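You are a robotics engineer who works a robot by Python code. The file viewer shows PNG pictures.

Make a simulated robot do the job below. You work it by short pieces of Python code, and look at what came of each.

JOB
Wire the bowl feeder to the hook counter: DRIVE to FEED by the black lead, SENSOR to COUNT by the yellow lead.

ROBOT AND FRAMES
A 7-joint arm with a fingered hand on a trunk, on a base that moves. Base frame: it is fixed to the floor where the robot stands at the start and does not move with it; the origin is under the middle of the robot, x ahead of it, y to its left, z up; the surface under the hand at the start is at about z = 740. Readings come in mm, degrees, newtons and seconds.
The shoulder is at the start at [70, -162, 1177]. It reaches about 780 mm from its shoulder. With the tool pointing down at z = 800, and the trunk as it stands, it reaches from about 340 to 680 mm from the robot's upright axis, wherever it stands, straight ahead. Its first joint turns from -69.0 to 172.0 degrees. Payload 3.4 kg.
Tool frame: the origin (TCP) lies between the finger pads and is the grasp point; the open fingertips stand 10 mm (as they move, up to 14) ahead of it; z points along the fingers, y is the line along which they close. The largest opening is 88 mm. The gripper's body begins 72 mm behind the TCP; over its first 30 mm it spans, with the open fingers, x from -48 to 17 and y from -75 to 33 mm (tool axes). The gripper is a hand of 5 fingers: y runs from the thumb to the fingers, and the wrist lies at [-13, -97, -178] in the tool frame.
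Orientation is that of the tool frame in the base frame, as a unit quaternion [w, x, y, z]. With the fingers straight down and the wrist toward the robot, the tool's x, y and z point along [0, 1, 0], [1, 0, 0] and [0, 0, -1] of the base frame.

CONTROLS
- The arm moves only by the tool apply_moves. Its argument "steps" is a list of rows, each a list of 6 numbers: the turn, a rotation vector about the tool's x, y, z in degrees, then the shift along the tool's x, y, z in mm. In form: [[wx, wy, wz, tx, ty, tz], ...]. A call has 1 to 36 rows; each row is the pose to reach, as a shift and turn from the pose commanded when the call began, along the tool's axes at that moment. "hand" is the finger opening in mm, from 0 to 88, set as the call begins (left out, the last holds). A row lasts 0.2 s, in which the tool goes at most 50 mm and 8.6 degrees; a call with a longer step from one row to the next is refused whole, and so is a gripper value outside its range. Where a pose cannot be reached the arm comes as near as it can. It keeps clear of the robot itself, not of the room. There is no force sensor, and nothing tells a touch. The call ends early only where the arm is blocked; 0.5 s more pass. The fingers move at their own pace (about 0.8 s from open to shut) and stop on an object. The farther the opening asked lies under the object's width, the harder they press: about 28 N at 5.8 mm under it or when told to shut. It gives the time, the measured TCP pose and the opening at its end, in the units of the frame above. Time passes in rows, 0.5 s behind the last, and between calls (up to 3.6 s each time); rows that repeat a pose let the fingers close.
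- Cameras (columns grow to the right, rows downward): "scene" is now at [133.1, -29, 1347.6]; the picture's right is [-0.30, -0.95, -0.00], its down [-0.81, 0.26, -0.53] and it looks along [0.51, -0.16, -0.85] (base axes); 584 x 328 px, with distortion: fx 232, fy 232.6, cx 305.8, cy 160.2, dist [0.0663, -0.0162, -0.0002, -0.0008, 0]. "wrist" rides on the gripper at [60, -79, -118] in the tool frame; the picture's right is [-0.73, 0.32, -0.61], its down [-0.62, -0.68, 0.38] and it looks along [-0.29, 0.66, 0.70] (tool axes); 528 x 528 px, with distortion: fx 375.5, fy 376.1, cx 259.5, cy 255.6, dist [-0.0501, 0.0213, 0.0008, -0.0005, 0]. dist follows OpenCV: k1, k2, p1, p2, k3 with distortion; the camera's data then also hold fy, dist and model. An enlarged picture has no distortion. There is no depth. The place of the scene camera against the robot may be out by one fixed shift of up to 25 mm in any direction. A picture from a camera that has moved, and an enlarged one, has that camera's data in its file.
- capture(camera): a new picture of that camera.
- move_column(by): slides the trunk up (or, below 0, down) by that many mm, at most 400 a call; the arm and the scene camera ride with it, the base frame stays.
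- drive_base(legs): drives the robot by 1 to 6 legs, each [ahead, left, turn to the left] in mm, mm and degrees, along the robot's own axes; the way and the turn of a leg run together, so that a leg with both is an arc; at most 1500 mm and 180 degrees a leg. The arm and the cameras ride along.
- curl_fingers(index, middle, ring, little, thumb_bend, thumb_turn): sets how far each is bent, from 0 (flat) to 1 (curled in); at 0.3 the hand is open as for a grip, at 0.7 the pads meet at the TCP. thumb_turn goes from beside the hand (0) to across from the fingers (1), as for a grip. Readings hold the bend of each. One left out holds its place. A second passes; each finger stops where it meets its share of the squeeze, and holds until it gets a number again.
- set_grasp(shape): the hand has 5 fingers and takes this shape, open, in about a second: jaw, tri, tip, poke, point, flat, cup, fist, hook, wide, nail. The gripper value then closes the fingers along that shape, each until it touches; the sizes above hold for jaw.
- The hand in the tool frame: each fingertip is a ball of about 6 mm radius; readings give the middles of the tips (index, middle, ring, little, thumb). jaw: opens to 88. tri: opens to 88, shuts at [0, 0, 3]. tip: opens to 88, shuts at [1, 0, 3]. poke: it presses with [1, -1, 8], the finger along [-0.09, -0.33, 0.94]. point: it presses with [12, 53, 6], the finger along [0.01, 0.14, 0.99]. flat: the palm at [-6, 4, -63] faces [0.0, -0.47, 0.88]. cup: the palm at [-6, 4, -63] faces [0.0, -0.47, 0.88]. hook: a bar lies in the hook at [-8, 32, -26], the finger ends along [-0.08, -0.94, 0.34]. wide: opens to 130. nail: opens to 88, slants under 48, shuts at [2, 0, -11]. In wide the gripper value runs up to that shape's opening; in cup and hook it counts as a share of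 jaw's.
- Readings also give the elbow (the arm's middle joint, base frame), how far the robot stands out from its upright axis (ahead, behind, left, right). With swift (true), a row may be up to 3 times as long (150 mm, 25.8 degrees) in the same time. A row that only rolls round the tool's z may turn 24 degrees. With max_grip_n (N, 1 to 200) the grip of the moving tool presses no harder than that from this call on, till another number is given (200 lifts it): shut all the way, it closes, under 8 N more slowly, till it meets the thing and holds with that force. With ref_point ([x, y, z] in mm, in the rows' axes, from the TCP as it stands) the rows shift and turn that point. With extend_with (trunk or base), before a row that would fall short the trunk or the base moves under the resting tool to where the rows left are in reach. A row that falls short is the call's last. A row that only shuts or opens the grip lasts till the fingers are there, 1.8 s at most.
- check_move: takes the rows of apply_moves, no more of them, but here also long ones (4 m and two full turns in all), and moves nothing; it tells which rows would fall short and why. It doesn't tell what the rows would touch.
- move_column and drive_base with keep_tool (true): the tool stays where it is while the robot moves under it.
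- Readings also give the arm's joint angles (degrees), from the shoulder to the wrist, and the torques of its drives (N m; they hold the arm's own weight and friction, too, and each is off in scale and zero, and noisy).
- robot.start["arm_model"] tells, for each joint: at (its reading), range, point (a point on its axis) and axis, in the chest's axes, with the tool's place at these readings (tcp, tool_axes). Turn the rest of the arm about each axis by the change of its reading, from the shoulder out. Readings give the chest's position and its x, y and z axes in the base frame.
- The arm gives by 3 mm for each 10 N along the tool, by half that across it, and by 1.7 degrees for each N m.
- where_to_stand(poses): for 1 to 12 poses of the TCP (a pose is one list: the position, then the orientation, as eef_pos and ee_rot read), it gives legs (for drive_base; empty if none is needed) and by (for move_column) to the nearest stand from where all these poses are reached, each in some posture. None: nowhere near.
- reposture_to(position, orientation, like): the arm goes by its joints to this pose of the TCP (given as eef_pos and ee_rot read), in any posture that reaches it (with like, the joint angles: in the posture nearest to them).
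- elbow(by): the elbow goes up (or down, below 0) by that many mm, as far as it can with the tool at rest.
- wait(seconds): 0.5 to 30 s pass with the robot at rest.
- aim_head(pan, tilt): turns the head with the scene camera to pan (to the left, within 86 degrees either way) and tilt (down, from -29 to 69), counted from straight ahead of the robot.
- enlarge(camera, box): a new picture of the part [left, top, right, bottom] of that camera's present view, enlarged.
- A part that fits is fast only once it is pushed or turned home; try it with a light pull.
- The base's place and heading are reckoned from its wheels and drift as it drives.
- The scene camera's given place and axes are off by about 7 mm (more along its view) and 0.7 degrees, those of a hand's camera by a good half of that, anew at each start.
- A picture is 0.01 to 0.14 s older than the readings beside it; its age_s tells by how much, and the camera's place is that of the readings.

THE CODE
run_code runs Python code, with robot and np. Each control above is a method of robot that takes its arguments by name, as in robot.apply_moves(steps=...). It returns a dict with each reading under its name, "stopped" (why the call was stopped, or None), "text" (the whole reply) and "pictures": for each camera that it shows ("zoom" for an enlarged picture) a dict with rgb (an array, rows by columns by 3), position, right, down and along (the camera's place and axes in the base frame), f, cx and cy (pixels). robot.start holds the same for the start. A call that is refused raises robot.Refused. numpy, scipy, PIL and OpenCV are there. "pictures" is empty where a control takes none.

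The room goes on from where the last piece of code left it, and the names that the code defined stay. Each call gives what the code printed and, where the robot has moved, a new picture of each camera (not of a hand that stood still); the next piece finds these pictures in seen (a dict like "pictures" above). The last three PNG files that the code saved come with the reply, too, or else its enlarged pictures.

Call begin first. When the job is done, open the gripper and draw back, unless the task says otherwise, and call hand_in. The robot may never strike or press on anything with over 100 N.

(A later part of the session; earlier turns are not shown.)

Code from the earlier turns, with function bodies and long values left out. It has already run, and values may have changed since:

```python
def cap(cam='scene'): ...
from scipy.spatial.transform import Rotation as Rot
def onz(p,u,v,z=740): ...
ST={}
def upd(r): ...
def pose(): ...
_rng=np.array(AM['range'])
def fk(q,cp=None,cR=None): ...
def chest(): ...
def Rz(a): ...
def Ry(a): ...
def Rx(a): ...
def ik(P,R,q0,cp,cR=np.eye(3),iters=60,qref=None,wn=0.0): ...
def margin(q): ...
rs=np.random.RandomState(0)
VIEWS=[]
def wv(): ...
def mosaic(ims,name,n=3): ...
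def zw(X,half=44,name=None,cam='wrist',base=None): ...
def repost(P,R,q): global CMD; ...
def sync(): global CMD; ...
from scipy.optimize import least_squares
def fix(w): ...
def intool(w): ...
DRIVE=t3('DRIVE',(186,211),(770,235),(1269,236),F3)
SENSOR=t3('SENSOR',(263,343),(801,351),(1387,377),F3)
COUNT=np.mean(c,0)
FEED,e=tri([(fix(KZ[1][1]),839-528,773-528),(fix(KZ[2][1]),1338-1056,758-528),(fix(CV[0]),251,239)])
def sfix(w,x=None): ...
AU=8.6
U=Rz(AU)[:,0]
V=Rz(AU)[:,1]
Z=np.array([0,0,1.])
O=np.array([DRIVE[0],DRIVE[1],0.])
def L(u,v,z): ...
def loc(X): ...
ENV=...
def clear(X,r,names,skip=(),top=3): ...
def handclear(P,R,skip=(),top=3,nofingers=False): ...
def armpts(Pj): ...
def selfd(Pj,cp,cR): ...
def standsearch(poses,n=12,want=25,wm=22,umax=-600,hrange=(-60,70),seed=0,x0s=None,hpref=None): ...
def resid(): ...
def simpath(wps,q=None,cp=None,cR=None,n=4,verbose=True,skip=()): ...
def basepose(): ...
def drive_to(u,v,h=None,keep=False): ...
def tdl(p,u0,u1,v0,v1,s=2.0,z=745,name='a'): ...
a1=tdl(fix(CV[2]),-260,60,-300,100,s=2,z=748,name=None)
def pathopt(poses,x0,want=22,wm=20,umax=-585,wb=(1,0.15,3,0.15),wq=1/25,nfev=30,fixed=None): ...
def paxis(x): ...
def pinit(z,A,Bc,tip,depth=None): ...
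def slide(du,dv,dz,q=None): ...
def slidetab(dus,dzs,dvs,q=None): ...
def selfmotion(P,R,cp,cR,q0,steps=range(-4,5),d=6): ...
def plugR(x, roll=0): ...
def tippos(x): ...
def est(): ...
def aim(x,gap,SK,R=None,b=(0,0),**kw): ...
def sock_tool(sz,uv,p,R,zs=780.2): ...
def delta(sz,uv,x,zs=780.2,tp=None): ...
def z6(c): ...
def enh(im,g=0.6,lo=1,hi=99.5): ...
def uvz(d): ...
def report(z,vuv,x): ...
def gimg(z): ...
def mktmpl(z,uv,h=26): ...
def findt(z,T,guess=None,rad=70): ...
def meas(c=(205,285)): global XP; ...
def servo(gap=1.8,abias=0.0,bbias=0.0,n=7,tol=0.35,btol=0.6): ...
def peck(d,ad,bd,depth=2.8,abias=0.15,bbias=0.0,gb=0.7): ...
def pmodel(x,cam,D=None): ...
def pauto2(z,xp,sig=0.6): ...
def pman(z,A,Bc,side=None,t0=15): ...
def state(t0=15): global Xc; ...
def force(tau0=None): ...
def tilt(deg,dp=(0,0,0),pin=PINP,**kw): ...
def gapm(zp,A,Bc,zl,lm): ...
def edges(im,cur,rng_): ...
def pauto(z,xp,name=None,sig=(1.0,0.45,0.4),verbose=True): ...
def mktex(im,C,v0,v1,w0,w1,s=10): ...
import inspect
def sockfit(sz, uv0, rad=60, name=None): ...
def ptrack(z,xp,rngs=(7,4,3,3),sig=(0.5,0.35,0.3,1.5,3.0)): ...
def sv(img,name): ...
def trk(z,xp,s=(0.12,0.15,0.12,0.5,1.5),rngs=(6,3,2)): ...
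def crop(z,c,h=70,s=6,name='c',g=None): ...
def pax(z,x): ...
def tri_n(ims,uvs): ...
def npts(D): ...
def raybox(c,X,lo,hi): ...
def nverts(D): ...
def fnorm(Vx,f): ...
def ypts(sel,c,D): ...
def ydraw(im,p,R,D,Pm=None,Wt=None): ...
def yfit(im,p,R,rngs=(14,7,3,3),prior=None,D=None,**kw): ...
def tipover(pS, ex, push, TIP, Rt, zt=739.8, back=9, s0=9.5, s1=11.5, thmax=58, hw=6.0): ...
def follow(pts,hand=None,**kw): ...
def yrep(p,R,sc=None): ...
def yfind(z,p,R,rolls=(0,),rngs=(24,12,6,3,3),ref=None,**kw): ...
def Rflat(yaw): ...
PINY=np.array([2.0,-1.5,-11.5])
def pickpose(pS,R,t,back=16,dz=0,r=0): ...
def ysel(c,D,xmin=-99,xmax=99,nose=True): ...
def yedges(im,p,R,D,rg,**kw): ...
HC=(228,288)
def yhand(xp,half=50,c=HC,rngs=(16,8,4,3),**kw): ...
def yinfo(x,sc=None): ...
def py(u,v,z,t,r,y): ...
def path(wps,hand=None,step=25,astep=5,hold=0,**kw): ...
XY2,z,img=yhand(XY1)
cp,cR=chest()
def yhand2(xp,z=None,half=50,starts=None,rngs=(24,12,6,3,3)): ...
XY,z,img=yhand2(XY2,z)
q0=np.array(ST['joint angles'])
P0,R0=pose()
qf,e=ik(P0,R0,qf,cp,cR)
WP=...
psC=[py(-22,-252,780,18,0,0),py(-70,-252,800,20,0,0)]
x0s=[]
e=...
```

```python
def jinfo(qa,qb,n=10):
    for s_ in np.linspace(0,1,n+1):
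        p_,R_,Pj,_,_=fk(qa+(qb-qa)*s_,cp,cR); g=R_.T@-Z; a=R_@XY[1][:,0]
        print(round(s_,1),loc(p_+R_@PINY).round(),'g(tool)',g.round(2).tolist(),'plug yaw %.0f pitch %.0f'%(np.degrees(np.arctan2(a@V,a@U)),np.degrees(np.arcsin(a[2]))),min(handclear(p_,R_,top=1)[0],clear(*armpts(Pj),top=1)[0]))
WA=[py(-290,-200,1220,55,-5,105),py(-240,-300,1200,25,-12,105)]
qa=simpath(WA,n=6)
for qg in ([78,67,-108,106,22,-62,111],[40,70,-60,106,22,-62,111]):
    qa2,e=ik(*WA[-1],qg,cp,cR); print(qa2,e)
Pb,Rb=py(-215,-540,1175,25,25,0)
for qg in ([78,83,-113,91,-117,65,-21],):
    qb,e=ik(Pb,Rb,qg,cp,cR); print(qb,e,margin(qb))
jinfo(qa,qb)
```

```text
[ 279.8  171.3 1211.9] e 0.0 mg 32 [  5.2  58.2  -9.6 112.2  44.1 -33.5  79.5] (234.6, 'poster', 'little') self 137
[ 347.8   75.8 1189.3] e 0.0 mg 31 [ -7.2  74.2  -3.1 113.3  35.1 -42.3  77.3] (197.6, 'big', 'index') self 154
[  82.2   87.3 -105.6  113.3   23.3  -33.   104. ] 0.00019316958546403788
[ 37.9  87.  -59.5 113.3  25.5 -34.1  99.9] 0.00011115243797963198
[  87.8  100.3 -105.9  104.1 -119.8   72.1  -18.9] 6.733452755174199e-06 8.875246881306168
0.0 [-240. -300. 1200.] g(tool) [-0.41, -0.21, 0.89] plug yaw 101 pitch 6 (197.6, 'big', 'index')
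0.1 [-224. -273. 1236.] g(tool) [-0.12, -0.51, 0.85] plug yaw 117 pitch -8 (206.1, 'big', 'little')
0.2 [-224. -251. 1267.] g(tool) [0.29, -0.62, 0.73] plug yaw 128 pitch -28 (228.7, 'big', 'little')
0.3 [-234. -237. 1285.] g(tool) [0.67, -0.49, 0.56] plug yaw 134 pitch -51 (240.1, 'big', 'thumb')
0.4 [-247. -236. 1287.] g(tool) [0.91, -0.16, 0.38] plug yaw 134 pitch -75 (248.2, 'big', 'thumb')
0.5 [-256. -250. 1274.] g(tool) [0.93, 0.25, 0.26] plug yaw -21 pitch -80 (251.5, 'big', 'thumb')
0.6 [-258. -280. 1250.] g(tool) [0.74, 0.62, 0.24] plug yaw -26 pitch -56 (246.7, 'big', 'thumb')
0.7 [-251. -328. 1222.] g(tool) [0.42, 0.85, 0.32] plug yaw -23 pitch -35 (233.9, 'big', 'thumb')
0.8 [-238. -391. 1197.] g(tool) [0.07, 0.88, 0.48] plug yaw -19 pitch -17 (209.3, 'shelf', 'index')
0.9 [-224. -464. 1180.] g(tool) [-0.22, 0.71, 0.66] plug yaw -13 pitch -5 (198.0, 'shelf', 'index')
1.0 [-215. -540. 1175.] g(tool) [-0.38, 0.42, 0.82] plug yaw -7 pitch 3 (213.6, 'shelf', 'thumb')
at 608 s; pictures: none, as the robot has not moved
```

```python
qb=np.array([87.8,100.3,-105.9,104.1,-119.8,72.1,-18.9])
def axis7(q): return fk(q,cp,cR)[3][6]
q1=np.array([86,100,-106,104,30,-60,100.])
s_=least_squares(lambda x: np.cross(axis7(np.r_[q1[:4],x,0]),Z),[30,-60]); print(s_.x); q1[4:6]=np.clip(s_.x,-68,68); q1[6]=100
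q2=q1.copy(); q2[6]=-155
print('now->q1'); jinfo(np.array(ST['joint angles']),q1,6)
print('spin'); jinfo(q1,q2,6)
print('flip'); jinfo(q2,qb,8)
```

```text
[ 85.7 -70.5]
now->q1
0.0 [-355. -130. 1233.] g(tool) [-0.99, -0.01, 0.14] plug yaw 103 pitch 62 (241.8, 'poster', 'little')
0.2 [-357. -126. 1213.] g(tool) [-0.93, 0.09, 0.37] plug yaw 104 pitch 48 (234.4, 'poster', 'little')
0.3 [-332. -159. 1191.] g(tool) [-0.79, 0.19, 0.58] plug yaw 101 pitch 32 (220.7, 'poster', 'index')
0.5 [-292. -224. 1175.] g(tool) [-0.6, 0.27, 0.75] plug yaw 93 pitch 17 (203.6, 'poster', 'index')
0.7 [-255. -314. 1169.] g(tool) [-0.41, 0.31, 0.86] plug yaw 81 pitch 4 (180.3, 'shelf', 'index')
0.8 [-240. -417. 1164.] g(tool) [-0.23, 0.33, 0.92] plug yaw 66 pitch -7 (169.3, 'shelf', 'index')
1.0 [-258. -515. 1151.] g(tool) [-0.08, 0.35, 0.93] plug yaw 50 pitch -16 (222.0, 'shelf', 'index')
spin
0.0 [-258. -515. 1151.] g(tool) [-0.08, 0.35, 0.93] plug yaw 50 pitch -16 (222.0, 'shelf', 'index')
0.2 [-274. -527. 1148.] g(tool) [0.13, 0.37, 0.92] plug yaw 91 pitch -28 (220.5, 'shelf', 'index')
0.3 [-279. -547. 1150.] g(tool) [0.27, 0.5, 0.82] plug yaw 138 pitch -35 (228.0, 'shelf', 'index')
0.5 [-269. -564. 1155.] g(tool) [0.27, 0.66, 0.7] plug yaw -173 pitch -33 (229.1, 'shelf', 'little')
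0.7 [-250. -569. 1161.] g(tool) [0.12, 0.78, 0.61] plug yaw -129 pitch -23 (227.5, 'shelf', 'little')
0.8 [-232. -559. 1164.] g(tool) [-0.09, 0.8, 0.6] plug yaw -89 pitch -11 (226.0, 'tree', 'thumb')
1.0 [-225. -541. 1164.] g(tool) [-0.25, 0.69, 0.68] plug yaw -49 pitch -3 (214.3, 'shelf', 'thumb')
flip
0.0 [-225. -541. 1164.] g(tool) [-0.25, 0.69, 0.68] plug yaw -49 pitch -3 (214.3, 'shelf', 'thumb')
0.1 [-155. -518. 1214.] g(tool) [-0.33, 0.91, 0.27] plug yaw -49 pitch 8 (163.2, 'tree', 'thumb')
0.2 [-126. -472. 1271.] g(tool) [-0.3, 0.95, -0.1] plug yaw -43 pitch 14 (140.8, 'tree', 'index')
0.4 [-139. -415. 1307.] g(tool) [-0.28, 0.91, -0.29] plug yaw -29 pitch 17 (152.9, 'tree', 'index')
0.5 [-179. -370. 1305.] g(tool) [-0.29, 0.92, -0.28] plug yaw -10 pitch 17 (188.4, 'big', 'index')
0.6 [-222. -356. 1267.] g(tool) [-0.27, 0.96, -0.07] plug yaw 6 pitch 11 (209.8, 'big', 'index')
0.8 [-247. -385. 1213.] g(tool) [-0.21, 0.94, 0.27] plug yaw 13 pitch 1 (207.1, 'shelf', 'index')
0.9 [-243. -452. 1172.] g(tool) [-0.21, 0.75, 0.63] plug yaw 7 pitch -5 (203.9, 'shelf', 'index')
1.0 [-215. -540. 1175.] g(tool) [-0.38, 0.42, 0.82] plug yaw -7 pitch 3 (213.7, 'shelf', 'thumb')
at 608 s; pictures: none, as the robot has not moved
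```

```python
def fore(q):
    Pj=fk(q,cp,cR)[2]; d=Pj[5]-Pj[3]; return d/np.linalg.norm(d),Pj
sols=[]
for k in range(30):
    x0=rs.uniform(_rng[:4,0]*.7,_rng[:4,1]*.8)
    def res(x):
        d,Pj=fore(np.r_[x,0,0,0]); l=loc(Pj[5]); mg=np.minimum(x-_rng[:4,0],_rng[:4,1]-x)
        return np.r_[(l[2]-1345)/5,(l[0]+330)/25,(l[1]+520)/60,(d[2]+1)*8,np.maximum(14-mg,0)/2]
    s_=least_squares(res,np.clip(x0,_rng[:4,0]+1,_rng[:4,1]-1),bounds=(_rng[:4,0],_rng[:4,1])); sols.append((s_.cost,s_.x))
sols.sort(key=lambda a:a[0]); last=None
for c_,x in sols:
    if last is not None and np.abs(x-last).max()<3: continue
    last=x; d,Pj=fore(np.r_[x,0,0,0]); print(round(c_,1),x.round(),'pitch',np.degrees(np.arcsin(d[2])).round(),'wrist',loc(Pj[5]).round(),'elbow',loc(Pj[3]).round(),round(selfd(Pj,cp,cR)))
```

```text
0.1 [-32. 133. -41. 113.] pitch -69.0 wrist [-333. -521. 1345.] elbow [-425. -530. 1591.] 151
0.2 [140.  41. 133. 112.] pitch -69.0 wrist [-335. -541. 1345.] elbow [-416. -491. 1590.] 145
15.0 [ 111.   76. -134.  108.] pitch -24.0 wrist [-320. -363. 1342.] elbow [-403. -588. 1449.] 168
at 608 s; pictures: none, as the robot has not moved
```

```python
qn=np.array(ST['joint angles'])
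qA=np.array([45,88,-65,106,-30,-5,95.]); qB=np.array([86,100,-106,104,-120,15,150.]); qC=np.array([86,100,-106,104,-100,68,110.]); qD=np.array([87,100,-106,104,-105,68,45.])
for a,b in [(qn,qA),(qA,qB),(qB,qC),(qC,qD),(qD,qb)]: print(b); jinfo(a,b,4)
```

```text
[ 45.  88. -65. 106. -30.  -5.  95.]
0.0 [-355. -130. 1233.] g(tool) [-0.99, -0.01, 0.14] plug yaw 103 pitch 62 (241.8, 'poster', 'little')
0.2 [-334. -137. 1232.] g(tool) [-0.83, -0.32, 0.45] plug yaw 128 pitch 41 (242.2, 'poster', 'little')
0.5 [-301. -164. 1234.] g(tool) [-0.5, -0.55, 0.67] plug yaw 136 pitch 17 (245.1, 'poster', 'little')
0.8 [-261. -211. 1239.] g(tool) [-0.08, -0.63, 0.78] plug yaw 138 pitch -7 (232.6, 'big', 'little')
1.0 [-222. -278. 1248.] g(tool) [0.32, -0.55, 0.77] plug yaw 138 pitch -31 (216.3, 'big', 'little')
[  86.  100. -106.  104. -120.   15.  150.]
0.0 [-222. -278. 1248.] g(tool) [0.32, -0.55, 0.77] plug yaw 138 pitch -31 (216.3, 'big', 'little')
0.2 [-219. -300. 1248.] g(tool) [0.45, -0.46, 0.76] plug yaw 143 pitch -40 (215.7, 'big', 'thumb')
0.5 [-212. -334. 1239.] g(tool) [0.56, -0.32, 0.76] plug yaw 149 pitch -49 (205.4, 'big', 'thumb')
0.8 [-199. -377. 1226.] g(tool) [0.65, -0.16, 0.74] plug yaw 155 pitch -58 (191.1, 'big', 'thumb')
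1.0 [-184. -426. 1215.] g(tool) [0.72, -0.02, 0.69] plug yaw 162 pitch -65 (174.9, 'big', 'index')
[  86.  100. -106.  104. -100.   68.  110.]
0.0 [-184. -426. 1215.] g(tool) [0.72, -0.02, 0.69] plug yaw 162 pitch -65 (174.9, 'big', 'index')
0.2 [-196. -459. 1188.] g(tool) [0.65, 0.22, 0.72] plug yaw -171 pitch -61 (174.6, 'shelf', 'index')
0.5 [-217. -491. 1167.] g(tool) [0.51, 0.43, 0.74] plug yaw -154 pitch -50 (186.5, 'shelf', 'ring')
0.8 [-247. -521. 1154.] g(tool) [0.31, 0.59, 0.75] plug yaw -144 pitch -37 (205.3, 'shelf', 'little')
1.0 [-281. -548. 1150.] g(tool) [0.07, 0.66, 0.75] plug yaw -138 pitch -22 (236.2, 'shelf', 'little')
[  87.  100. -106.  104. -105.   68.   45.]
0.0 [-281. -548. 1150.] g(tool) [0.07, 0.66, 0.75] plug yaw -138 pitch -22 (236.2, 'shelf', 'little')
0.2 [-269. -548. 1153.] g(tool) [0.05, 0.69, 0.73] plug yaw -120 pitch -21 (233.9, 'shelf', 'little')
0.5 [-258. -546. 1156.] g(tool) [0.02, 0.71, 0.7] plug yaw -103 pitch -18 (233.3, 'shelf', 'little')
0.8 [-248. -542. 1158.] g(tool) [-0.03, 0.72, 0.69] plug yaw -87 pitch -15 (234.3, 'shelf', 'thumb')
1.0 [-240. -536. 1161.] g(tool) [-0.09, 0.72, 0.69] plug yaw -70 pitch -12 (223.6, 'shelf', 'thumb')
[  87.8  100.3 -105.9  104.1 -119.8   72.1  -18.9]
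0.0 [-240. -536. 1161.] g(tool) [-0.09, 0.72, 0.69] plug yaw -70 pitch -12 (223.6, 'shelf', 'thumb')
0.2 [-231. -537. 1165.] g(tool) [-0.19, 0.7, 0.69] plug yaw -54 pitch -6 (217.4, 'shelf', 'thumb')
0.5 [-223. -537. 1169.] g(tool) [-0.29, 0.64, 0.71] plug yaw -38 pitch -1 (213.6, 'shelf', 'thumb')
0.8 [-218. -538. 1172.] g(tool) [-0.36, 0.54, 0.76] plug yaw -22 pitch 2 (212.3, 'shelf', 'thumb')
1.0 [-215. -540. 1175.] g(tool) [-0.38, 0.42, 0.82] plug yaw -7 pitch 3 (213.7, 'shelf', 'thumb')
at 608 s; pictures: none, as the robot has not moved
```

```python
upd(robot.move_column(by=12)); sync(); cp,cR=chest()
def jgo(q):
    P,R=fk(q,*chest())[:2]; r=repost(P,R,q); print(ST['time'],ST['joint angles'],ST['chest position'][2],ST['gripper_width'],r.get('stopped'))
jgo(qA); a1=cap('wrist')['rgb']
jgo(qB)
XY,z,img=yhand2(XY,starts=[(0,0,0),(0,-5,0),(-5,-3,0)]); mosaic([a1,img],'m',2)
```

```text
Traceback (most recent call last):
  File "code194", line 4, in <module>
    jgo(qA); a1=cap('wrist')['rgb']
    ~~~^^^^
  File "code194", line 3, in jgo
    P,R=fk(q,*chest())[:2]; r=repost(P,R,q); print(ST['time'],ST['joint angles'],ST['chest position'][2],ST['gripper_width'],r.get('stopped'))
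                              ~~~~~~^^^^^^^
  File "code17", line 4, in repost
    r=upd(robot.reposture_to(position=[float(x) for x in P],orientation=R2q(R),like=[float(x) for x in q]))
          ~~~~~~~~~~~~~~~~~~^^^^^^^^^^^^^^^^^^^^^^^^^^^^^^^^^^^^^^^^^^^^^^^^^^^^^^^^^^^^^^^^^^^^^^^^^^^^^^
Refused: it found no way there; nothing moved
at 610 s; pictures: scene, wrist
```

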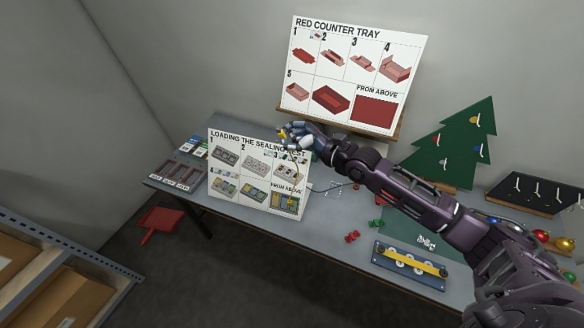

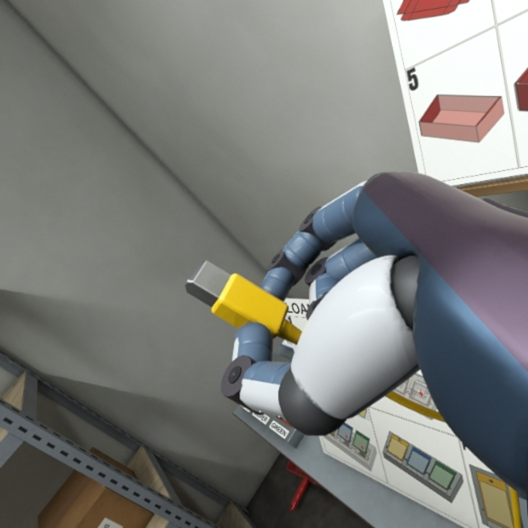

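```python
qn=np.array(ST['joint angles']); print(qn)
for q in ([30,70,-45,106,10,-20,90.],):
    jinfo(qn,np.array(q),3)
    try: jgo(np.array(q)); break
    except robot.Refused as e: print('refused',q,e)
```

```text
[  9.6  48.9 -20.2 108.9  58.8 -12.8  75.6]
0.0 [-356. -130. 1245.] g(tool) [-0.99, -0.01, 0.14] plug yaw 103 pitch 62 (251.2, 'poster', 'little')
0.3 [-336. -135. 1232.] g(tool) [-0.89, -0.19, 0.41] plug yaw 119 pitch 46 (242.8, 'poster', 'little')
0.7 [-301. -154. 1226.] g(tool) [-0.69, -0.36, 0.62] plug yaw 124 pitch 28 (231.1, 'poster', 'little')
1.0 [-256. -187. 1232.] g(tool) [-0.43, -0.5, 0.75] plug yaw 124 pitch 11 (220.7, 'big', 'little')
611.8 [28.9, 69.2, -43.4, 106.3, 11.2, -20.5, 88.0] 1446.1 8.5 None
at 612 s; pictures: scene, wrist
```

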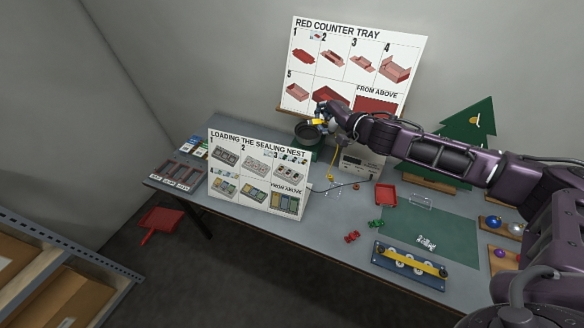

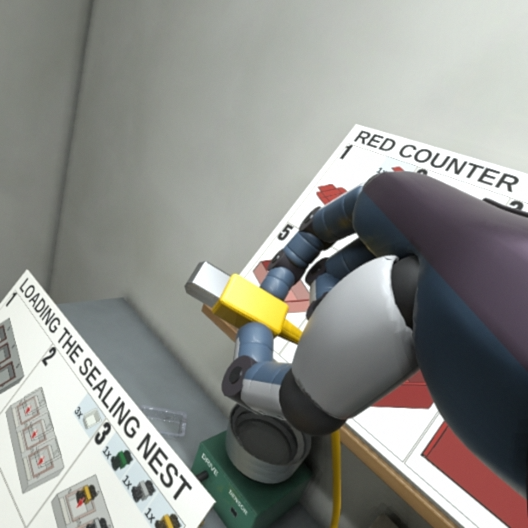

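```python
qn=np.array(ST['joint angles'])
for q in ([70,95,-90,105,-115,22,150.],[60,90,-80,105,-50,-15,120.]):
    jinfo(qn,np.array(q),4)
    try: jgo(np.array(q)); break
    except robot.Refused as e: print('refused',q,e)
```

```text
0.0 [-259. -184. 1232.] g(tool) [-0.43, -0.51, 0.75] plug yaw 124 pitch 11 (222.8, 'big', 'little')
0.2 [-255. -192. 1266.] g(tool) [-0.11, -0.68, 0.73] plug yaw 136 pitch -5 (239.9, 'big', 'little')
0.5 [-257. -225. 1261.] g(tool) [0.22, -0.59, 0.78] plug yaw 146 pitch -24 (246.7, 'big', 'little')
0.8 [-238. -293. 1233.] g(tool) [0.46, -0.3, 0.83] plug yaw 157 pitch -44 (224.3, 'big', 'thumb')
1.0 [-200. -393. 1213.] g(tool) [0.64, 0.05, 0.77] plug yaw 173 pitch -60 (186.9, 'big', 'index')
refused [70, 95, -90, 105, -115, 22, 150.0] it found no way there; nothing moved
0.0 [-259. -184. 1232.] g(tool) [-0.43, -0.51, 0.75] plug yaw 124 pitch 11 (222.8, 'big', 'little')
0.2 [-237. -202. 1251.] g(tool) [-0.24, -0.61, 0.76] plug yaw 125 pitch 1 (216.9, 'big', 'little')
0.5 [-217. -227. 1268.] g(tool) [-0.05, -0.67, 0.74] plug yaw 126 pitch -9 (213.6, 'big', 'little')
0.8 [-201. -259. 1282.] g(tool) [0.13, -0.69, 0.72] plug yaw 125 pitch -18 (211.9, 'big', 'little')
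1.0 [-189. -298. 1291.] g(tool) [0.29, -0.67, 0.69] plug yaw 124 pitch -27 (210.9, 'big', 'little')
618.0 [41.9, 90.0, -62.0, 105.3, -49.8, -15.2, 119.8] 1447.3 8.6 None
at 618 s; pictures: scene, wrist
```

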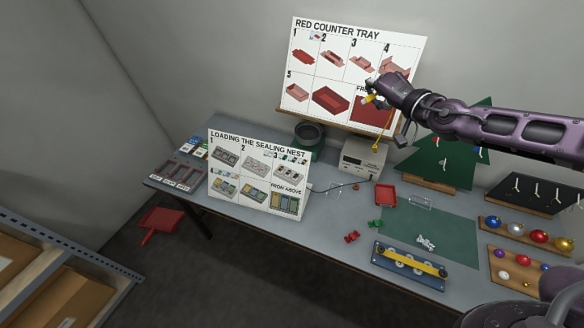

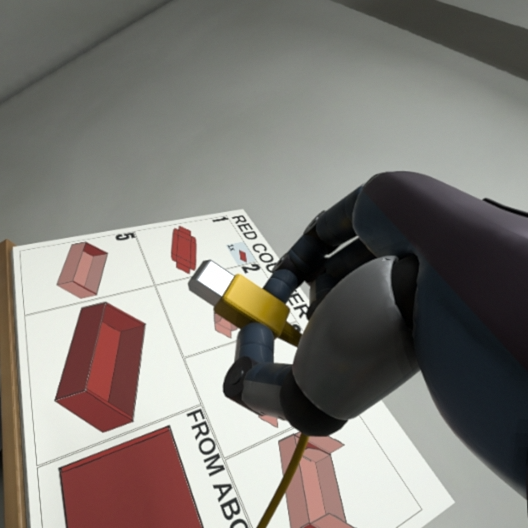

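```python
seq=[[55,95,-78,105,-105,12,152.],[70,98,-92,105,-118,38,140.],[80,100,-102,104,-108,62,112.]]
for q in seq:
    jinfo(np.array(ST['joint angles']),np.array(q),2)
    try: jgo(np.array(q))
    except robot.Refused as e: print('refused',q,e); break
XY,z,img=yhand2(XY,starts=[(0,0,0),(0,-5,0),(-5,-3,0)]); sv(img,'p')
```

```text
0.0 [-190. -297. 1290.] g(tool) [0.29, -0.67, 0.69] plug yaw 124 pitch -27 (212.0, 'big', 'little')
0.5 [-214. -314. 1256.] g(tool) [0.43, -0.46, 0.77] plug yaw 140 pitch -39 (216.0, 'big', 'thumb')
1.0 [-213. -369. 1215.] g(tool) [0.54, -0.15, 0.83] plug yaw 157 pitch -51 (198.0, 'big', 'ring')
refused [55, 95, -78, 105, -105, 12, 152.0] it found no way there; nothing moved
in hand: shoulder [19.9 -1.8 -4.9] t 14.2 yaw(to index) -1.9 roll(left up) 6.2 pinch rel [-19.    0.6   2. ] 0.9
at 622 s; pictures: scene, wrist, p.png
```

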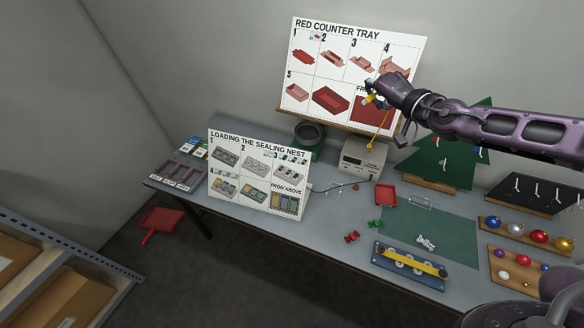

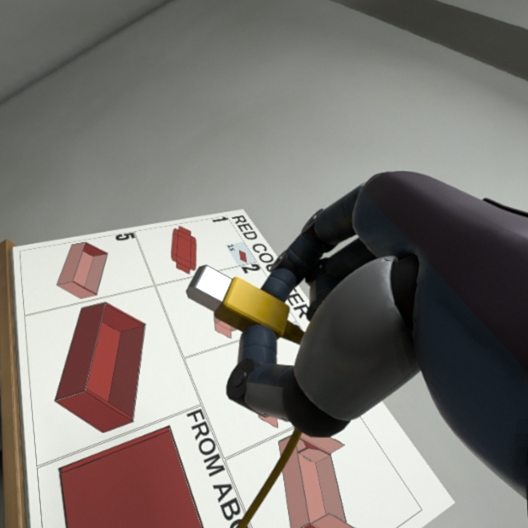

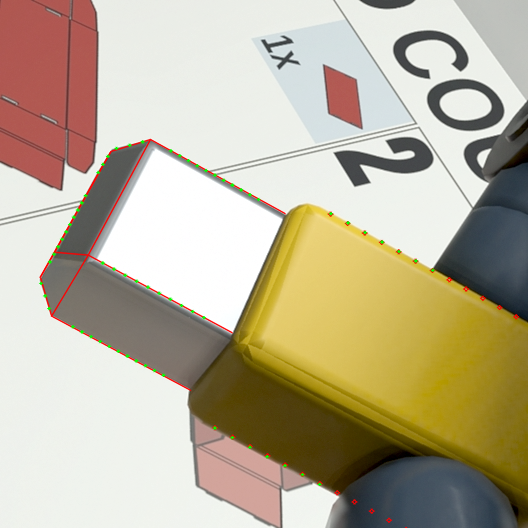

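```python
for q in [[65,97,-88,105,-112,50,128.],[70,98,-92,105,-105,60,105.],[42,90,-62,105,-95,35,135.],[42,90,-62,105,-60,25,115.]]:
    jinfo(np.array(ST['joint angles']),np.array(q),4)
    try: jgo(np.array(q)); break
    except robot.Refused as e: print('refused',q,e)
```

```text
0.0 [-190. -297. 1290.] g(tool) [0.29, -0.67, 0.69] plug yaw 134 pitch -28 (212.0, 'big', 'little')
0.2 [-220. -309. 1252.] g(tool) [0.45, -0.43, 0.78] plug yaw 155 pitch -40 (218.3, 'big', 'thumb')
0.5 [-236. -351. 1209.] g(tool) [0.51, -0.1, 0.85] plug yaw -178 pitch -45 (212.9, 'big', 'thumb')
0.8 [-238. -419. 1177.] g(tool) [0.48, 0.27, 0.83] plug yaw -154 pitch -42 (199.5, 'shelf', 'ring')
1.0 [-231. -501. 1168.] g(tool) [0.39, 0.61, 0.69] plug yaw -140 pitch -32 (196.3, 'shelf', 'little')
628.0 [44.9, 98.6, -67.9, 106.4, -109.8, 49.6, 129.1] 1433.9 7.9 None
at 628 s; pictures: scene, wrist
```

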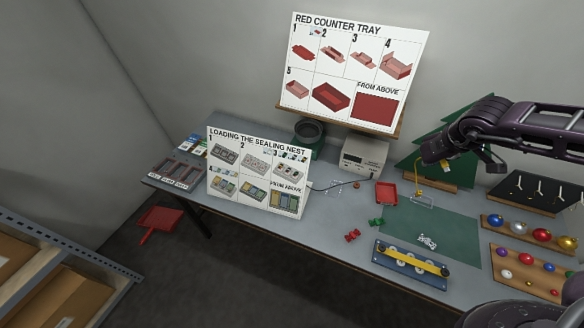

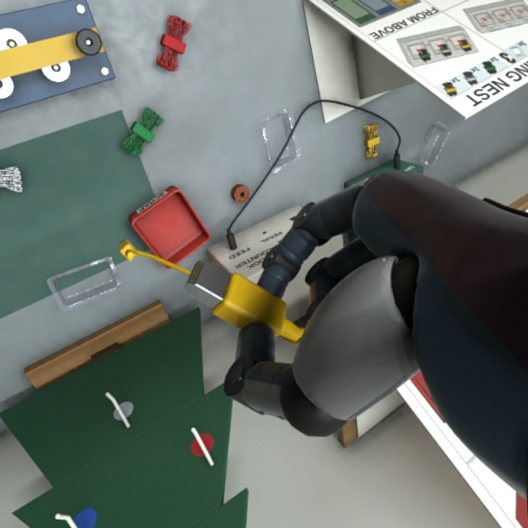

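```python
OV1=wv()
print(ST['fingertips']); XY,z,img1=yhand2(XY,starts=[(0,0,0),(0,-5,0),(-5,-3,0),(0,5,0)])
for q in [[70,100,-90,105,-108,62,75.],[82,100,-102,104,-112,66,25.],[86,100,-106,104,-119,68,-17.]]:
    try: jgo(np.array(q))
    except robot.Refused as e: print('refused',q,e); break
print(ST['fingertips']); XY,z,img=yhand2(XY,starts=[(0,0,0),(0,-5,0),(-5,-3,0),(0,5,0)]); mosaic([img1,img],'m',2)
```

```text
[[4.4, 8.8, -10.1], [-6.8, -1.1, -49.3], [-20.7, -4.1, -55.3], [-31.1, -5.7, -60.9], [2.7, -12.6, -11.2]]
in hand: shoulder [20.3 -1.9 -7. ] t 10.1 yaw(to index) -1.1 roll(left up) 1.9 pinch rel [-18.8  -0.    1.3] 0.79
635.3 [57.2, 100.7, -78.0, 106.0, -106.3, 61.1, 76.0] 1426.6 8.5 None
637.0 [52.8, 100.6, -77.1, 105.1, -109.2, 61.5, 27.8] 1422.1 8.4 None
639.1 [47.8, 100.0, -74.4, 104.5, -116.0, 61.6, -12.8] 1422.1 8.4 None
[[4.5, 9.8, -10.3], [-6.8, -1.1, -49.3], [-20.7, -4.1, -55.3], [-31.1, -5.7, -60.9], [2.1, -13.4, -11.6]]
in hand: shoulder [20.5 -2.7 -7.4] t 8.5 yaw(to index) -4.0 roll(left up) 1.3 pinch rel [-18.9   0.1   1.3] 0.77
at 639 s; pictures: scene, wrist, m.png
```

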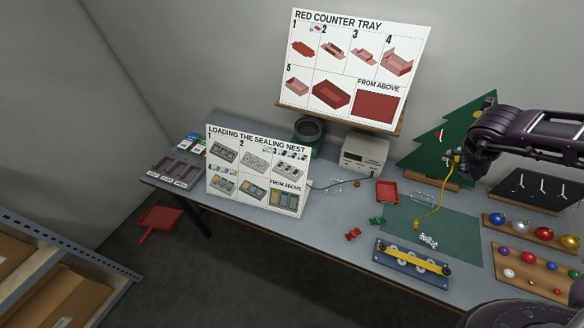

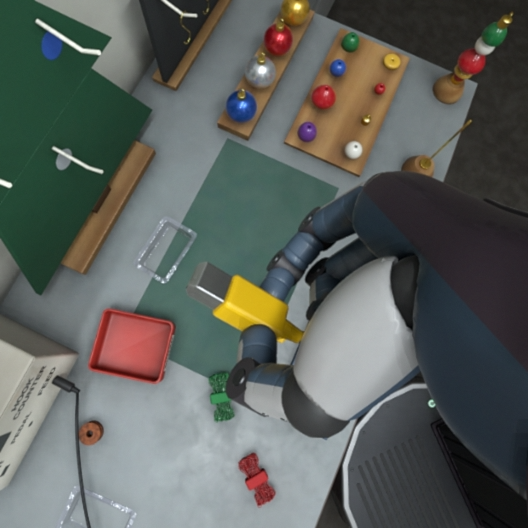

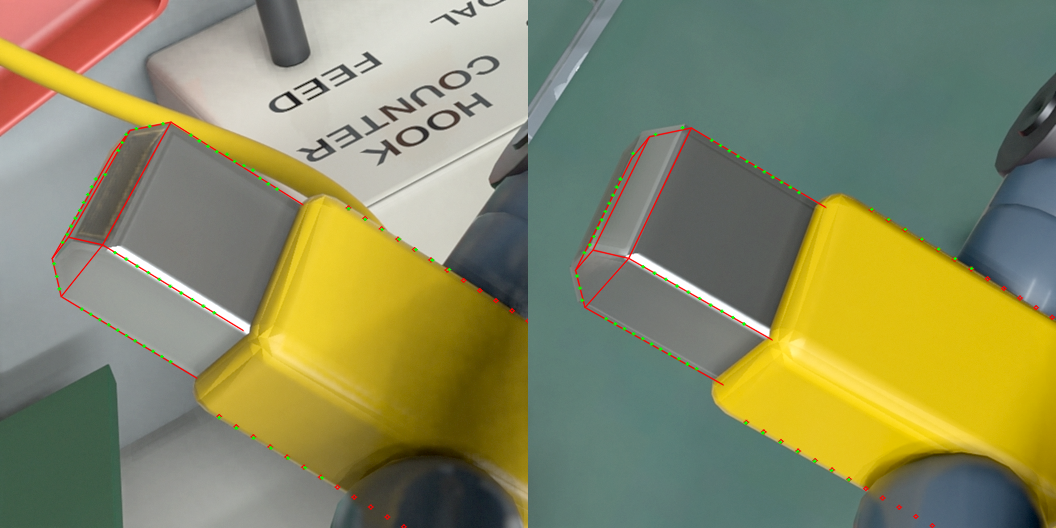

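```python
s=sfix(cap()); zs=zw((425,205),30,cam='scene',base=s,name='s')
pin=pose()[0]+pose()[1]@PINY; print(loc(pin),loc(onz(s,418,226,pin[2]-325)),basepose(),ST['chest position'])
poses=[py(-250,-235,1130,28,22,0),py(-250,-270,1020,24,15,0),py(-235,-325,900,20,8,0),py(-175,-345,800,18,0,0),py(-165,-345,747,18,0,0),py(-110,-320,815,20,0,0),py(-65,-260,800,20,0,0),py(-22,-252,780,18,0,0)]
x0=np.array([[-850,-80,45,1420,70,95,-95,104,-116,64,-14]]*4+[[-760,-200,45,1300,65,60,-120,75,-120,62,-10]]*2+[[-650,-240,48,1308,58,41,-125,46,-99,62,-11]]*2,float)
X=pathopt(poses,x0)
```

```text
[-214.8 -533.1 1154.7] [-236.2 -564.7  829.7] (np.float64(-843.497262207365), np.float64(-390.9176693326378), np.float64(45.69781549907041)) [-237.6, -108.7, 1422.1]
cost 22.2
[-246. -232. 1119.] [-737.   20.   45. 1429.] [  59.  120. -109.  126. -145.   52.    5.] mg 18 [(300.6, 'poster', 'fore'), (313.8, 'big', 'fore')] [(167.9, 'poster', 'thumb'), (191.6, 'shelf', 'index')]
[-247. -269. 1009.] [-734.  -26.   45. 1349.] [  57.  112. -111.  125. -146.   60.    8.] mg 18 [(213.7, 'poster', 'fore'), (248.9, 'gusset', 'fore')] [(127.8, 'poster', 'thumb'), (183.7, 'shelf', 'cam')]
[-233. -325.  888.] [-728.  -77.   46. 1291.] [  53.   98. -116.  113. -146.   61.   13.] mg 18 [(145.7, 'poster', 'fore'), (201.2, 'gusset', 'fore')] [(117.1, 'poster', 'cam'), (137.4, 'shelf', 'cam')]
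[-173. -346.  788.] [-718. -108.   47. 1253.] [  52.   81. -120.   91. -137.   60.   11.] mg 21 [(73.2, 'poster', 'fore'), (149.0, 'gusset', 'fore')] [(52.7, 'tray', 'thumb'), (53.2, 'green', 'index')]
[-163. -346.  735.] [-709. -138.   49. 1238.] [  52.   71. -125.   84. -133.   57.   16.] mg 22 [(64.5, 'poster', 'fore'), (106.2, 'tray', 'fore')] [(20.4, 'green', 'index'), (34.4, 'tray', 'thumb')]
[-108. -321.  804.] [-700. -157.   50. 1268.] [  63.   72. -127.   83. -128.   62.    9.] mg 19 [(43.3, 'poster', 'fore'), (97.1, 'shelf', 'fore')] [(43.2, 'poster', 'wrist'), (49.3, 'tray', 'thumb')]
[ -63. -261.  789.] [-690. -192.   51. 1234.] [  70.   63. -127.   76. -118.   68.    3.] mg 13 [(8.3, 'poster', 'fore'), (64.0, 'shelf', 'fore')] [(10.4, 'poster', 'wrist'), (31.3, 'tray', 'ring')]
[ -20. -253.  768.] [-685. -191.   52. 1206.] [  71.   60. -127.   64. -110.   65.   -8.] mg 16 [(20.0, 'poster', 'fore'), (43.5, 'shelf', 'fore')] [(12.5, 'counter', 'thumb'), (22.0, 'tray', 'little')]
at 643 s; pictures: s.png
```

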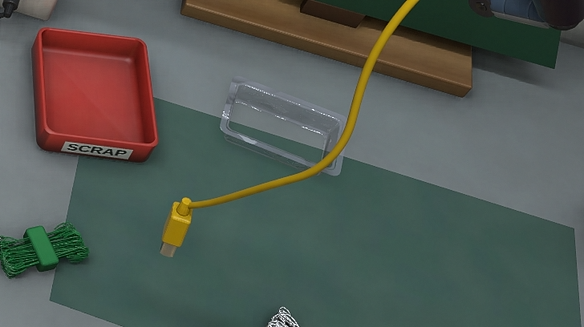

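```python
drive_to(-850,-85)
wp=[py(-232,-222,1100,26,20,0)]
q=simpath(wp+[py(-235,-270,1020,24,15,0),py(-225,-325,930,20,10,0)])
path(wp,step=12,hold=2); print(ST['joint angles'],ST['chest position'])
upd(robot.aim_head(pan=-55,tilt=52))
s=sfix(cap()); zs=zw(L(-230,-250,800),50,cam='scene',base=s,name='s')
```

```text
base [-848.3  -91.6   45.3] tcp [-217.6 -233.2 1143.7] [47.9, 100.0, -74.3, 104.5, -116.0, 61.7, -12.8]
[ 344.6  152.6 1089. ] e 0.0 mg 14 [  44.3   90.8  -77.5  103.2 -127.9   67.5   -3. ] (129.8, 'poster', 'thumb') self 163
[ 348.6  103.7 1008.7] e 0.0 mg 16 [  37.3   84.5  -84.3   90.4 -132.7   57.3   -1.7] (117.5, 'poster', 'thumb') self 162
[366.   49.8 918.4] e 0.0 mg 27 [  30.9   70.5  -88.9   61.6 -126.7   44.2  -12.4] (124.3, 'poster', 'thumb') self 154
[43.8, 91.3, -76.7, 104.2, -128.2, 67.9, -2.6] [-287.8, 186.3, 1422.4]
at 653 s; pictures: scene, wrist, s.png
```

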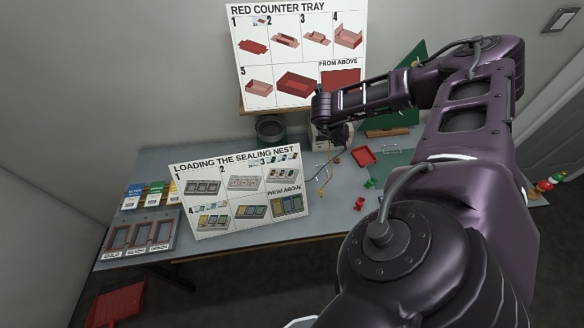

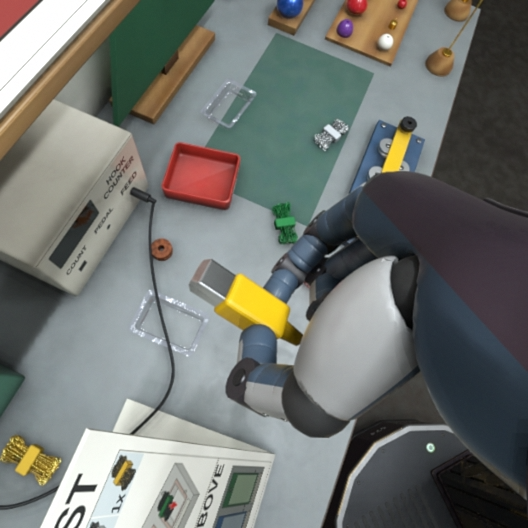

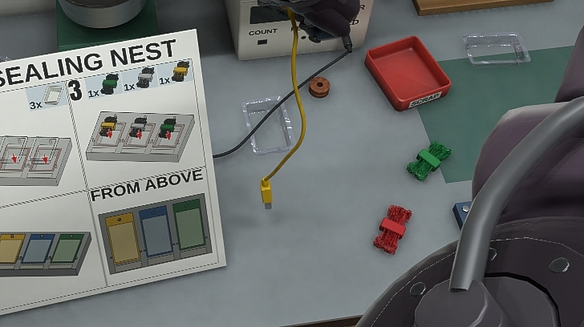

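```python
w=fix(wv()); zc=fix(zw((82,262),44,base=VIEWS[-1])); sv(enh(zc['rgb'],0.8),'c')
print('COUNT',loc(onz(w,82,268,780.2)),'FEED',loc(onz(w,134,191,780.2)),'spool',loc(onz(w,161,249,755)),'poster corner',loc(onz(w,86,429,1005)),loc(onz(w,275,455,742)),'foot',loc(onz(w,127,399,742)))
for z_ in (760,775,790): print(loc(onz(zs,268,207,z_)))
tdl(w,-420,50,-520,50,1.6,z=745,name='a');
```

```text
COUNT [  -6.6 -258.   780.2] FEED [ -10.5 -381.8  780.2] spool [ -75.7 -328.9  755. ] poster corner [-165.9 -143.6 1005. ] [-318.5 -152.1  742. ] foot [-125.7 -140.6  742. ]
[-270.1 -211.4  760. ]
[-278.1 -209.   775. ]
[-286.1 -206.5  790. ]
at 653 s; pictures: c.png, a.png
```

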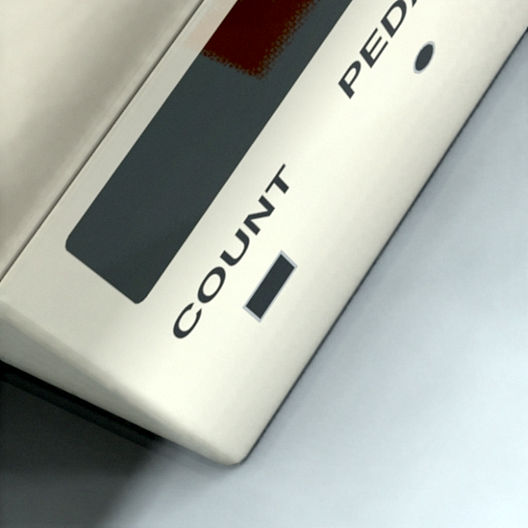

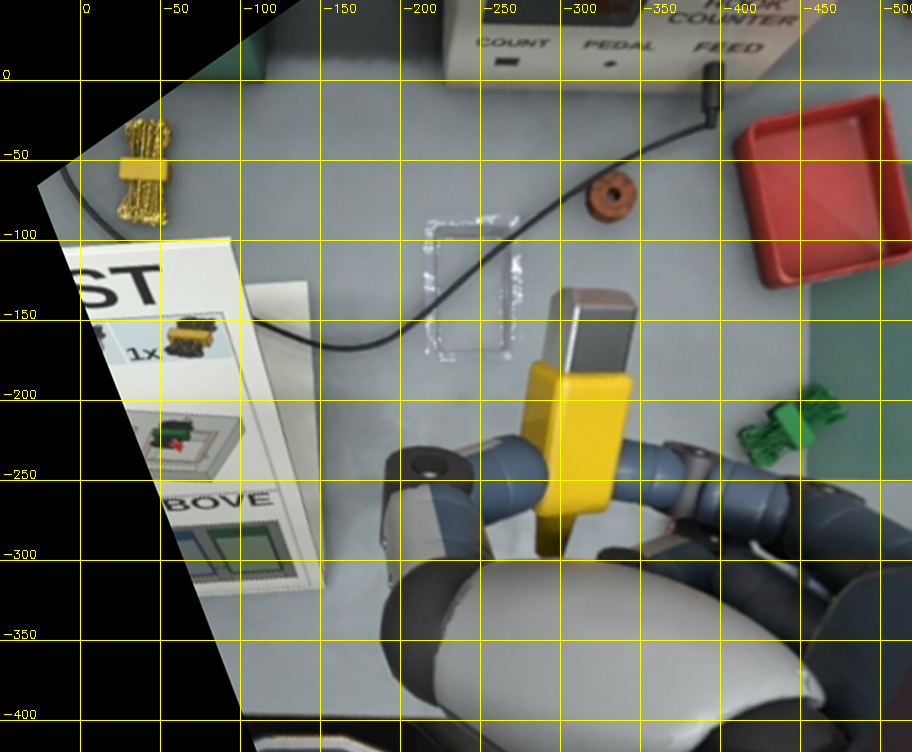

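```python
def reanchor(du,dv):
    global O,DRIVE,SENSOR,COUNT,FEED
    d=du*U+dv*V; O=O+d; DRIVE=DRIVE+d; SENSOR=SENSOR+d; COUNT=COUNT+d; FEED=FEED+d
    for k,ob in list(ENV.items()): ENV[k]=(ob[0],ob[1]+d)+tuple(ob[2:])
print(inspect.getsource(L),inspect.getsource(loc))
reanchor(-5.5,-8); print(loc(COUNT),loc(pose()[0]+pose()[1]@PINY))
path([py(-212,-250,1092,26,20,0),py(-212,-258,1065,25,19,0),py(-210,-285,1035,24,17,0),py(-208,-315,1005,24,15,0)],step=8,hold=2)
s=sfix(cap()); zs=zw(L(-230,-270,770),40,cam='scene',base=s,name='s')
XY,z,img=yhand2(XY,starts=[(0,0,0),(-4,0,0),(0,4,0)]); sv(img,'p')
```

```text
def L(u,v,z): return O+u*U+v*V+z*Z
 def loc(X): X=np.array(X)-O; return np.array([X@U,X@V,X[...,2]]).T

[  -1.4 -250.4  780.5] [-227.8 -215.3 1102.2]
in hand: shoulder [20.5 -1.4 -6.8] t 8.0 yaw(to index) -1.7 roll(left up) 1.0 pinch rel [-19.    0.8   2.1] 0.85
at 657 s; pictures: scene, wrist, s.png, p.png
```

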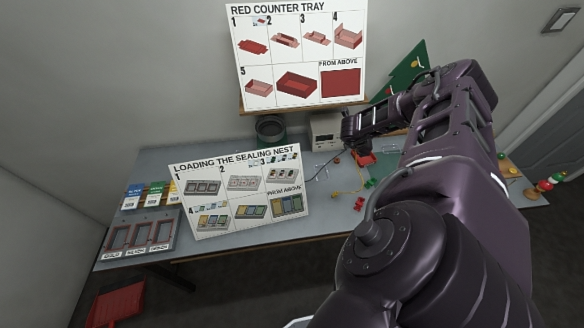

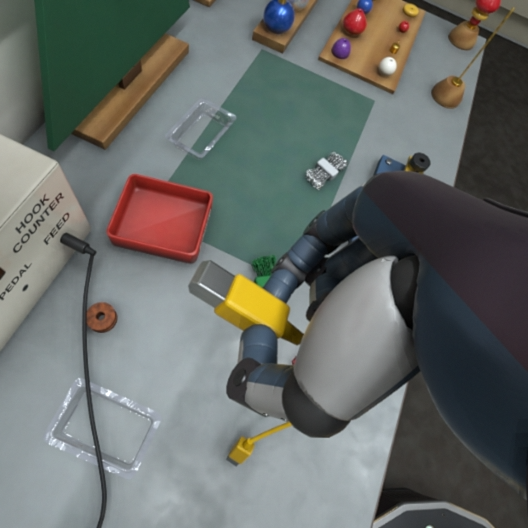

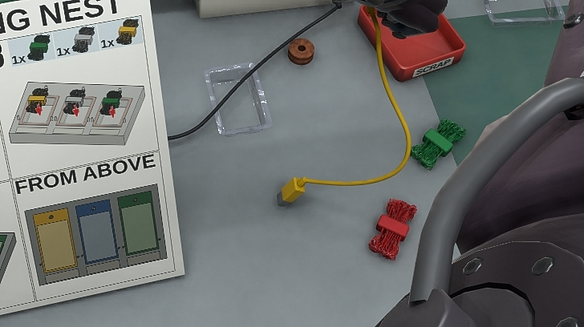

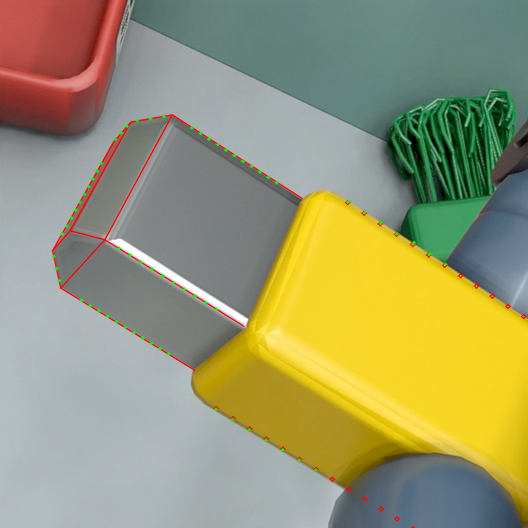

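```python
path([py(-190,-315,990,22,12,0)],step=8)
slidetab([0],[0,-110],[0])
upd(robot.move_column(by=-110)); sync(); print(loc(pose()[0]+pose()[1]@PINY),ST['joint angles'])
s=sfix(cap()); zs=zw(L(-230,-290,770),40,cam='scene',base=s,name='s')
```

```text
dz 0 du 0 111s
dz -110 du 0 100s
[-190.8 -315.2  881.3] [37.5, 79.0, -87.9, 69.8, -124.8, 48.2, -16.1]
at 660 s; pictures: scene, wrist, s.png
```

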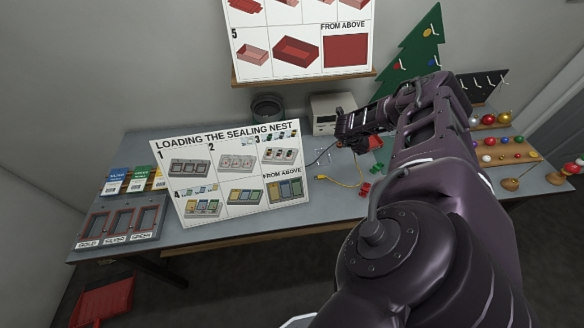

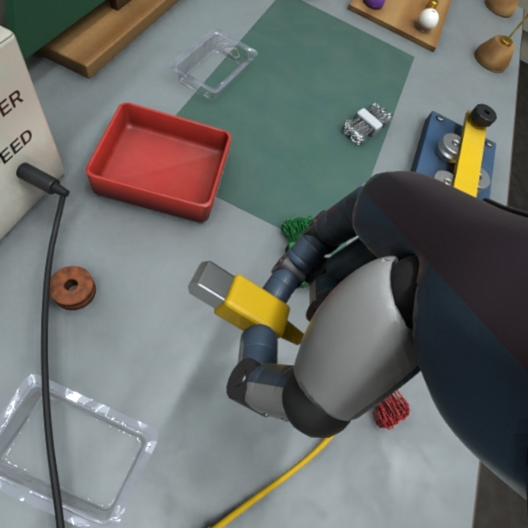

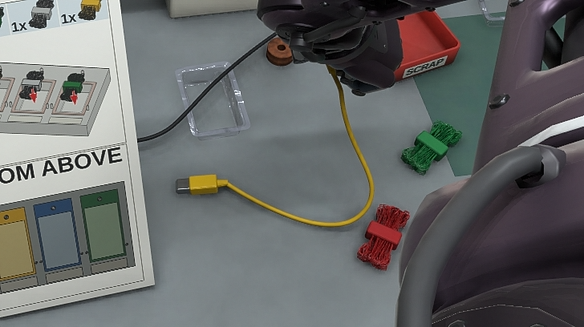

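```python
print(loc(onz(zs,177,186,746)),loc(onz(zs,218,183,746)))
print(basepose(),ST['chest position'])
for b in [(-843,-84,1312),(-760,-130,1260),(-740,-150,1260)]:
    print(b); simpath([py(-150,-340,810,19,0,0),py(-145,-345,747,19,0,0)],q=np.array([50,70,-110,70,-125,55,-5.]),cp=L(*b),cR=Rz(AU+45.3),skip=('table',))
```

```text
[-229.2 -179.3  746. ] [-232.4 -217.8  746. ]
(np.float64(-842.4264750985728), np.float64(-83.18526855960768), np.float64(45.308177893995094)) [-286.8, 187.0, 1311.3]
(-843, -84, 1312)
[438.3  35.4 798.5] e 0.158 mg 1 [  48.9   52.1 -146.5   29.2  -70.9   31.2  -35.2] (55.5, 'tray', 'thumb') self 143
[444.   31.2 735.5] e 0.531 mg 1 [  37.1   52.7 -138.2   29.2  -69.4   26.2  -32.9] (34.2, 'tray', 'thumb') self 135
(-760, -130, 1260)
[438.3  35.4 798.5] e 0.0 mg 20 [  52.5   72.8 -110.7   75.9 -129.5   61.1   -3.9] (43.7, 'tray', 'thumb') self 161
[444.   31.2 735.5] e 0.0 mg 23 [  43.8   60.7 -111.5   56.  -124.    50.5   -5.5] (34.2, 'tray', 'thumb') self 150
(-740, -150, 1260)
[438.3  35.4 798.5] e 0.0 mg 16 [  53.1   72.8 -110.7   82.2 -131.7   65.4    1. ] (40.0, 'scrap', 'index') self 161
[444.   31.2 735.5] e 0.0 mg 18 [  45.    61.6 -111.8   63.9 -128.    55.2    0.9] (34.2, 'tray', 'thumb') self 151
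at 660 s; pictures: none, as the robot has not moved
```

```python
slidetab([0,60],[0,-50],[0,-25])
drive_to(-785,-108)
upd(robot.move_column(by=-55)); sync(); print(loc(pose()[0]+pose()[1]@PINY),ST['joint angles'],ST['chest position'])
wp=[py(-146,-343,800,19,0,0),py(-146,-343,765,19,0,0)]
simpath(wp+[py(-146,-343,746,19,0,0)],skip=('table',))
```

```text
dz 0 du 0 101s 101s
dz 0 du 60  44s  44s
dz -50 du 0  71t  76g
dz -50 du 60  68t  69s
base [-784.4 -107.8   45.3] tcp [-130.3 -339.4  868. ] [37.4, 78.9, -87.9, 69.5, -124.7, 48.1, -16.2]
[-133.7 -339.4  826.2] [38.1, 79.0, -88.6, 69.7, -124.7, 48.0, -16.1] [-227.0, 172.6, 1256.1]
[442.7  33.  788.5] e 0.0 mg 23 [  38.    71.1  -91.    63.4 -129.5   57.9  -15.8] (51.0, 'tray', 'thumb') self 157
[442.7  33.  753.5] e 0.0 mg 24 [  35.2   64.2  -91.5   52.5 -127.8   53.   -17.2] (36.7, 'tray', 'thumb') self 150
[442.7  33.  734.5] e 0.0 mg 29 [  33.6   59.6  -91.4   44.8 -126.1   50.   -19.3] (32.0, 'tray', 'thumb') self 144
at 663 s; pictures: scene, wrist
```

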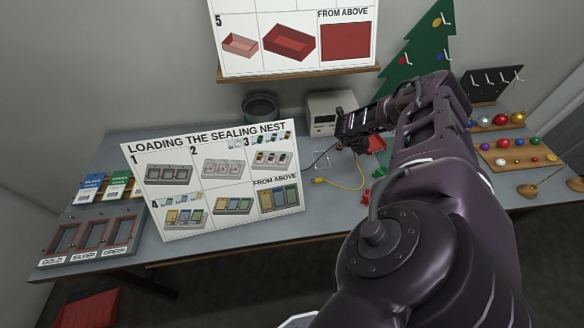

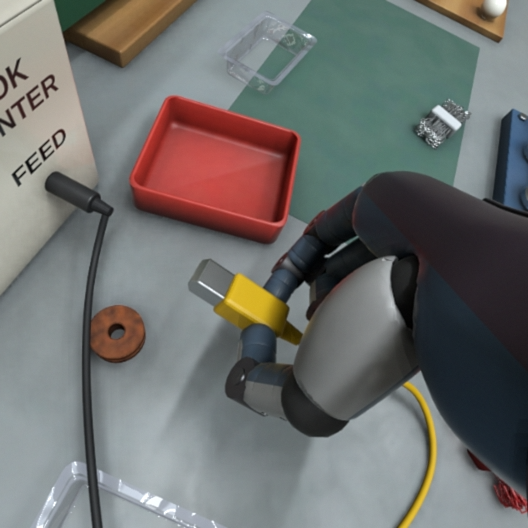

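```python
path(wp,step=12); path([py(-146,-343,752,19,0,0)],step=4,hold=1)
XY,z,img1=yhand2(XY,starts=[(0,0,0),(0,4,0)])
path([py(-146,-343,745.5,19,0,0)],step=1.5,hold=2); w=resid(); print(loc(pose()[0]+pose()[1]@PINY),ST['fingertips'])
XY,z,img=yhand2(XY,starts=[(0,0,0),(5,0,0),(10,0,0),(10,4,0)]); mosaic([img1,img],'m',2)
```

```text
lag [-2.4 -0.  -2.1] 0.1 None
in hand: shoulder [20.7 -1.2 -5.7] t 13.3 yaw(to index) 0.1 roll(left up) 3.7 pinch rel [-19.6   0.4   1.3] 0.9
meas-cmd [0.48, 0.34, 0.89] [-0.17, -0.05, 0.04] w 9.1
[-145.7 -342.9  746.3] [[2.9, 8.8, -10.7], [-6.8, -1.1, -49.3], [-20.7, -4.1, -55.3], [-31.1, -5.7, -60.9], [2.5, -13.3, -12.4]]
in hand: shoulder [20.  -2.1 -4.2] t 20.5 yaw(to index) -3.3 roll(left up) 3.4 pinch rel [-19.4   0.5   0.5] 0.86
at 668 s; pictures: scene, wrist, m.png
```

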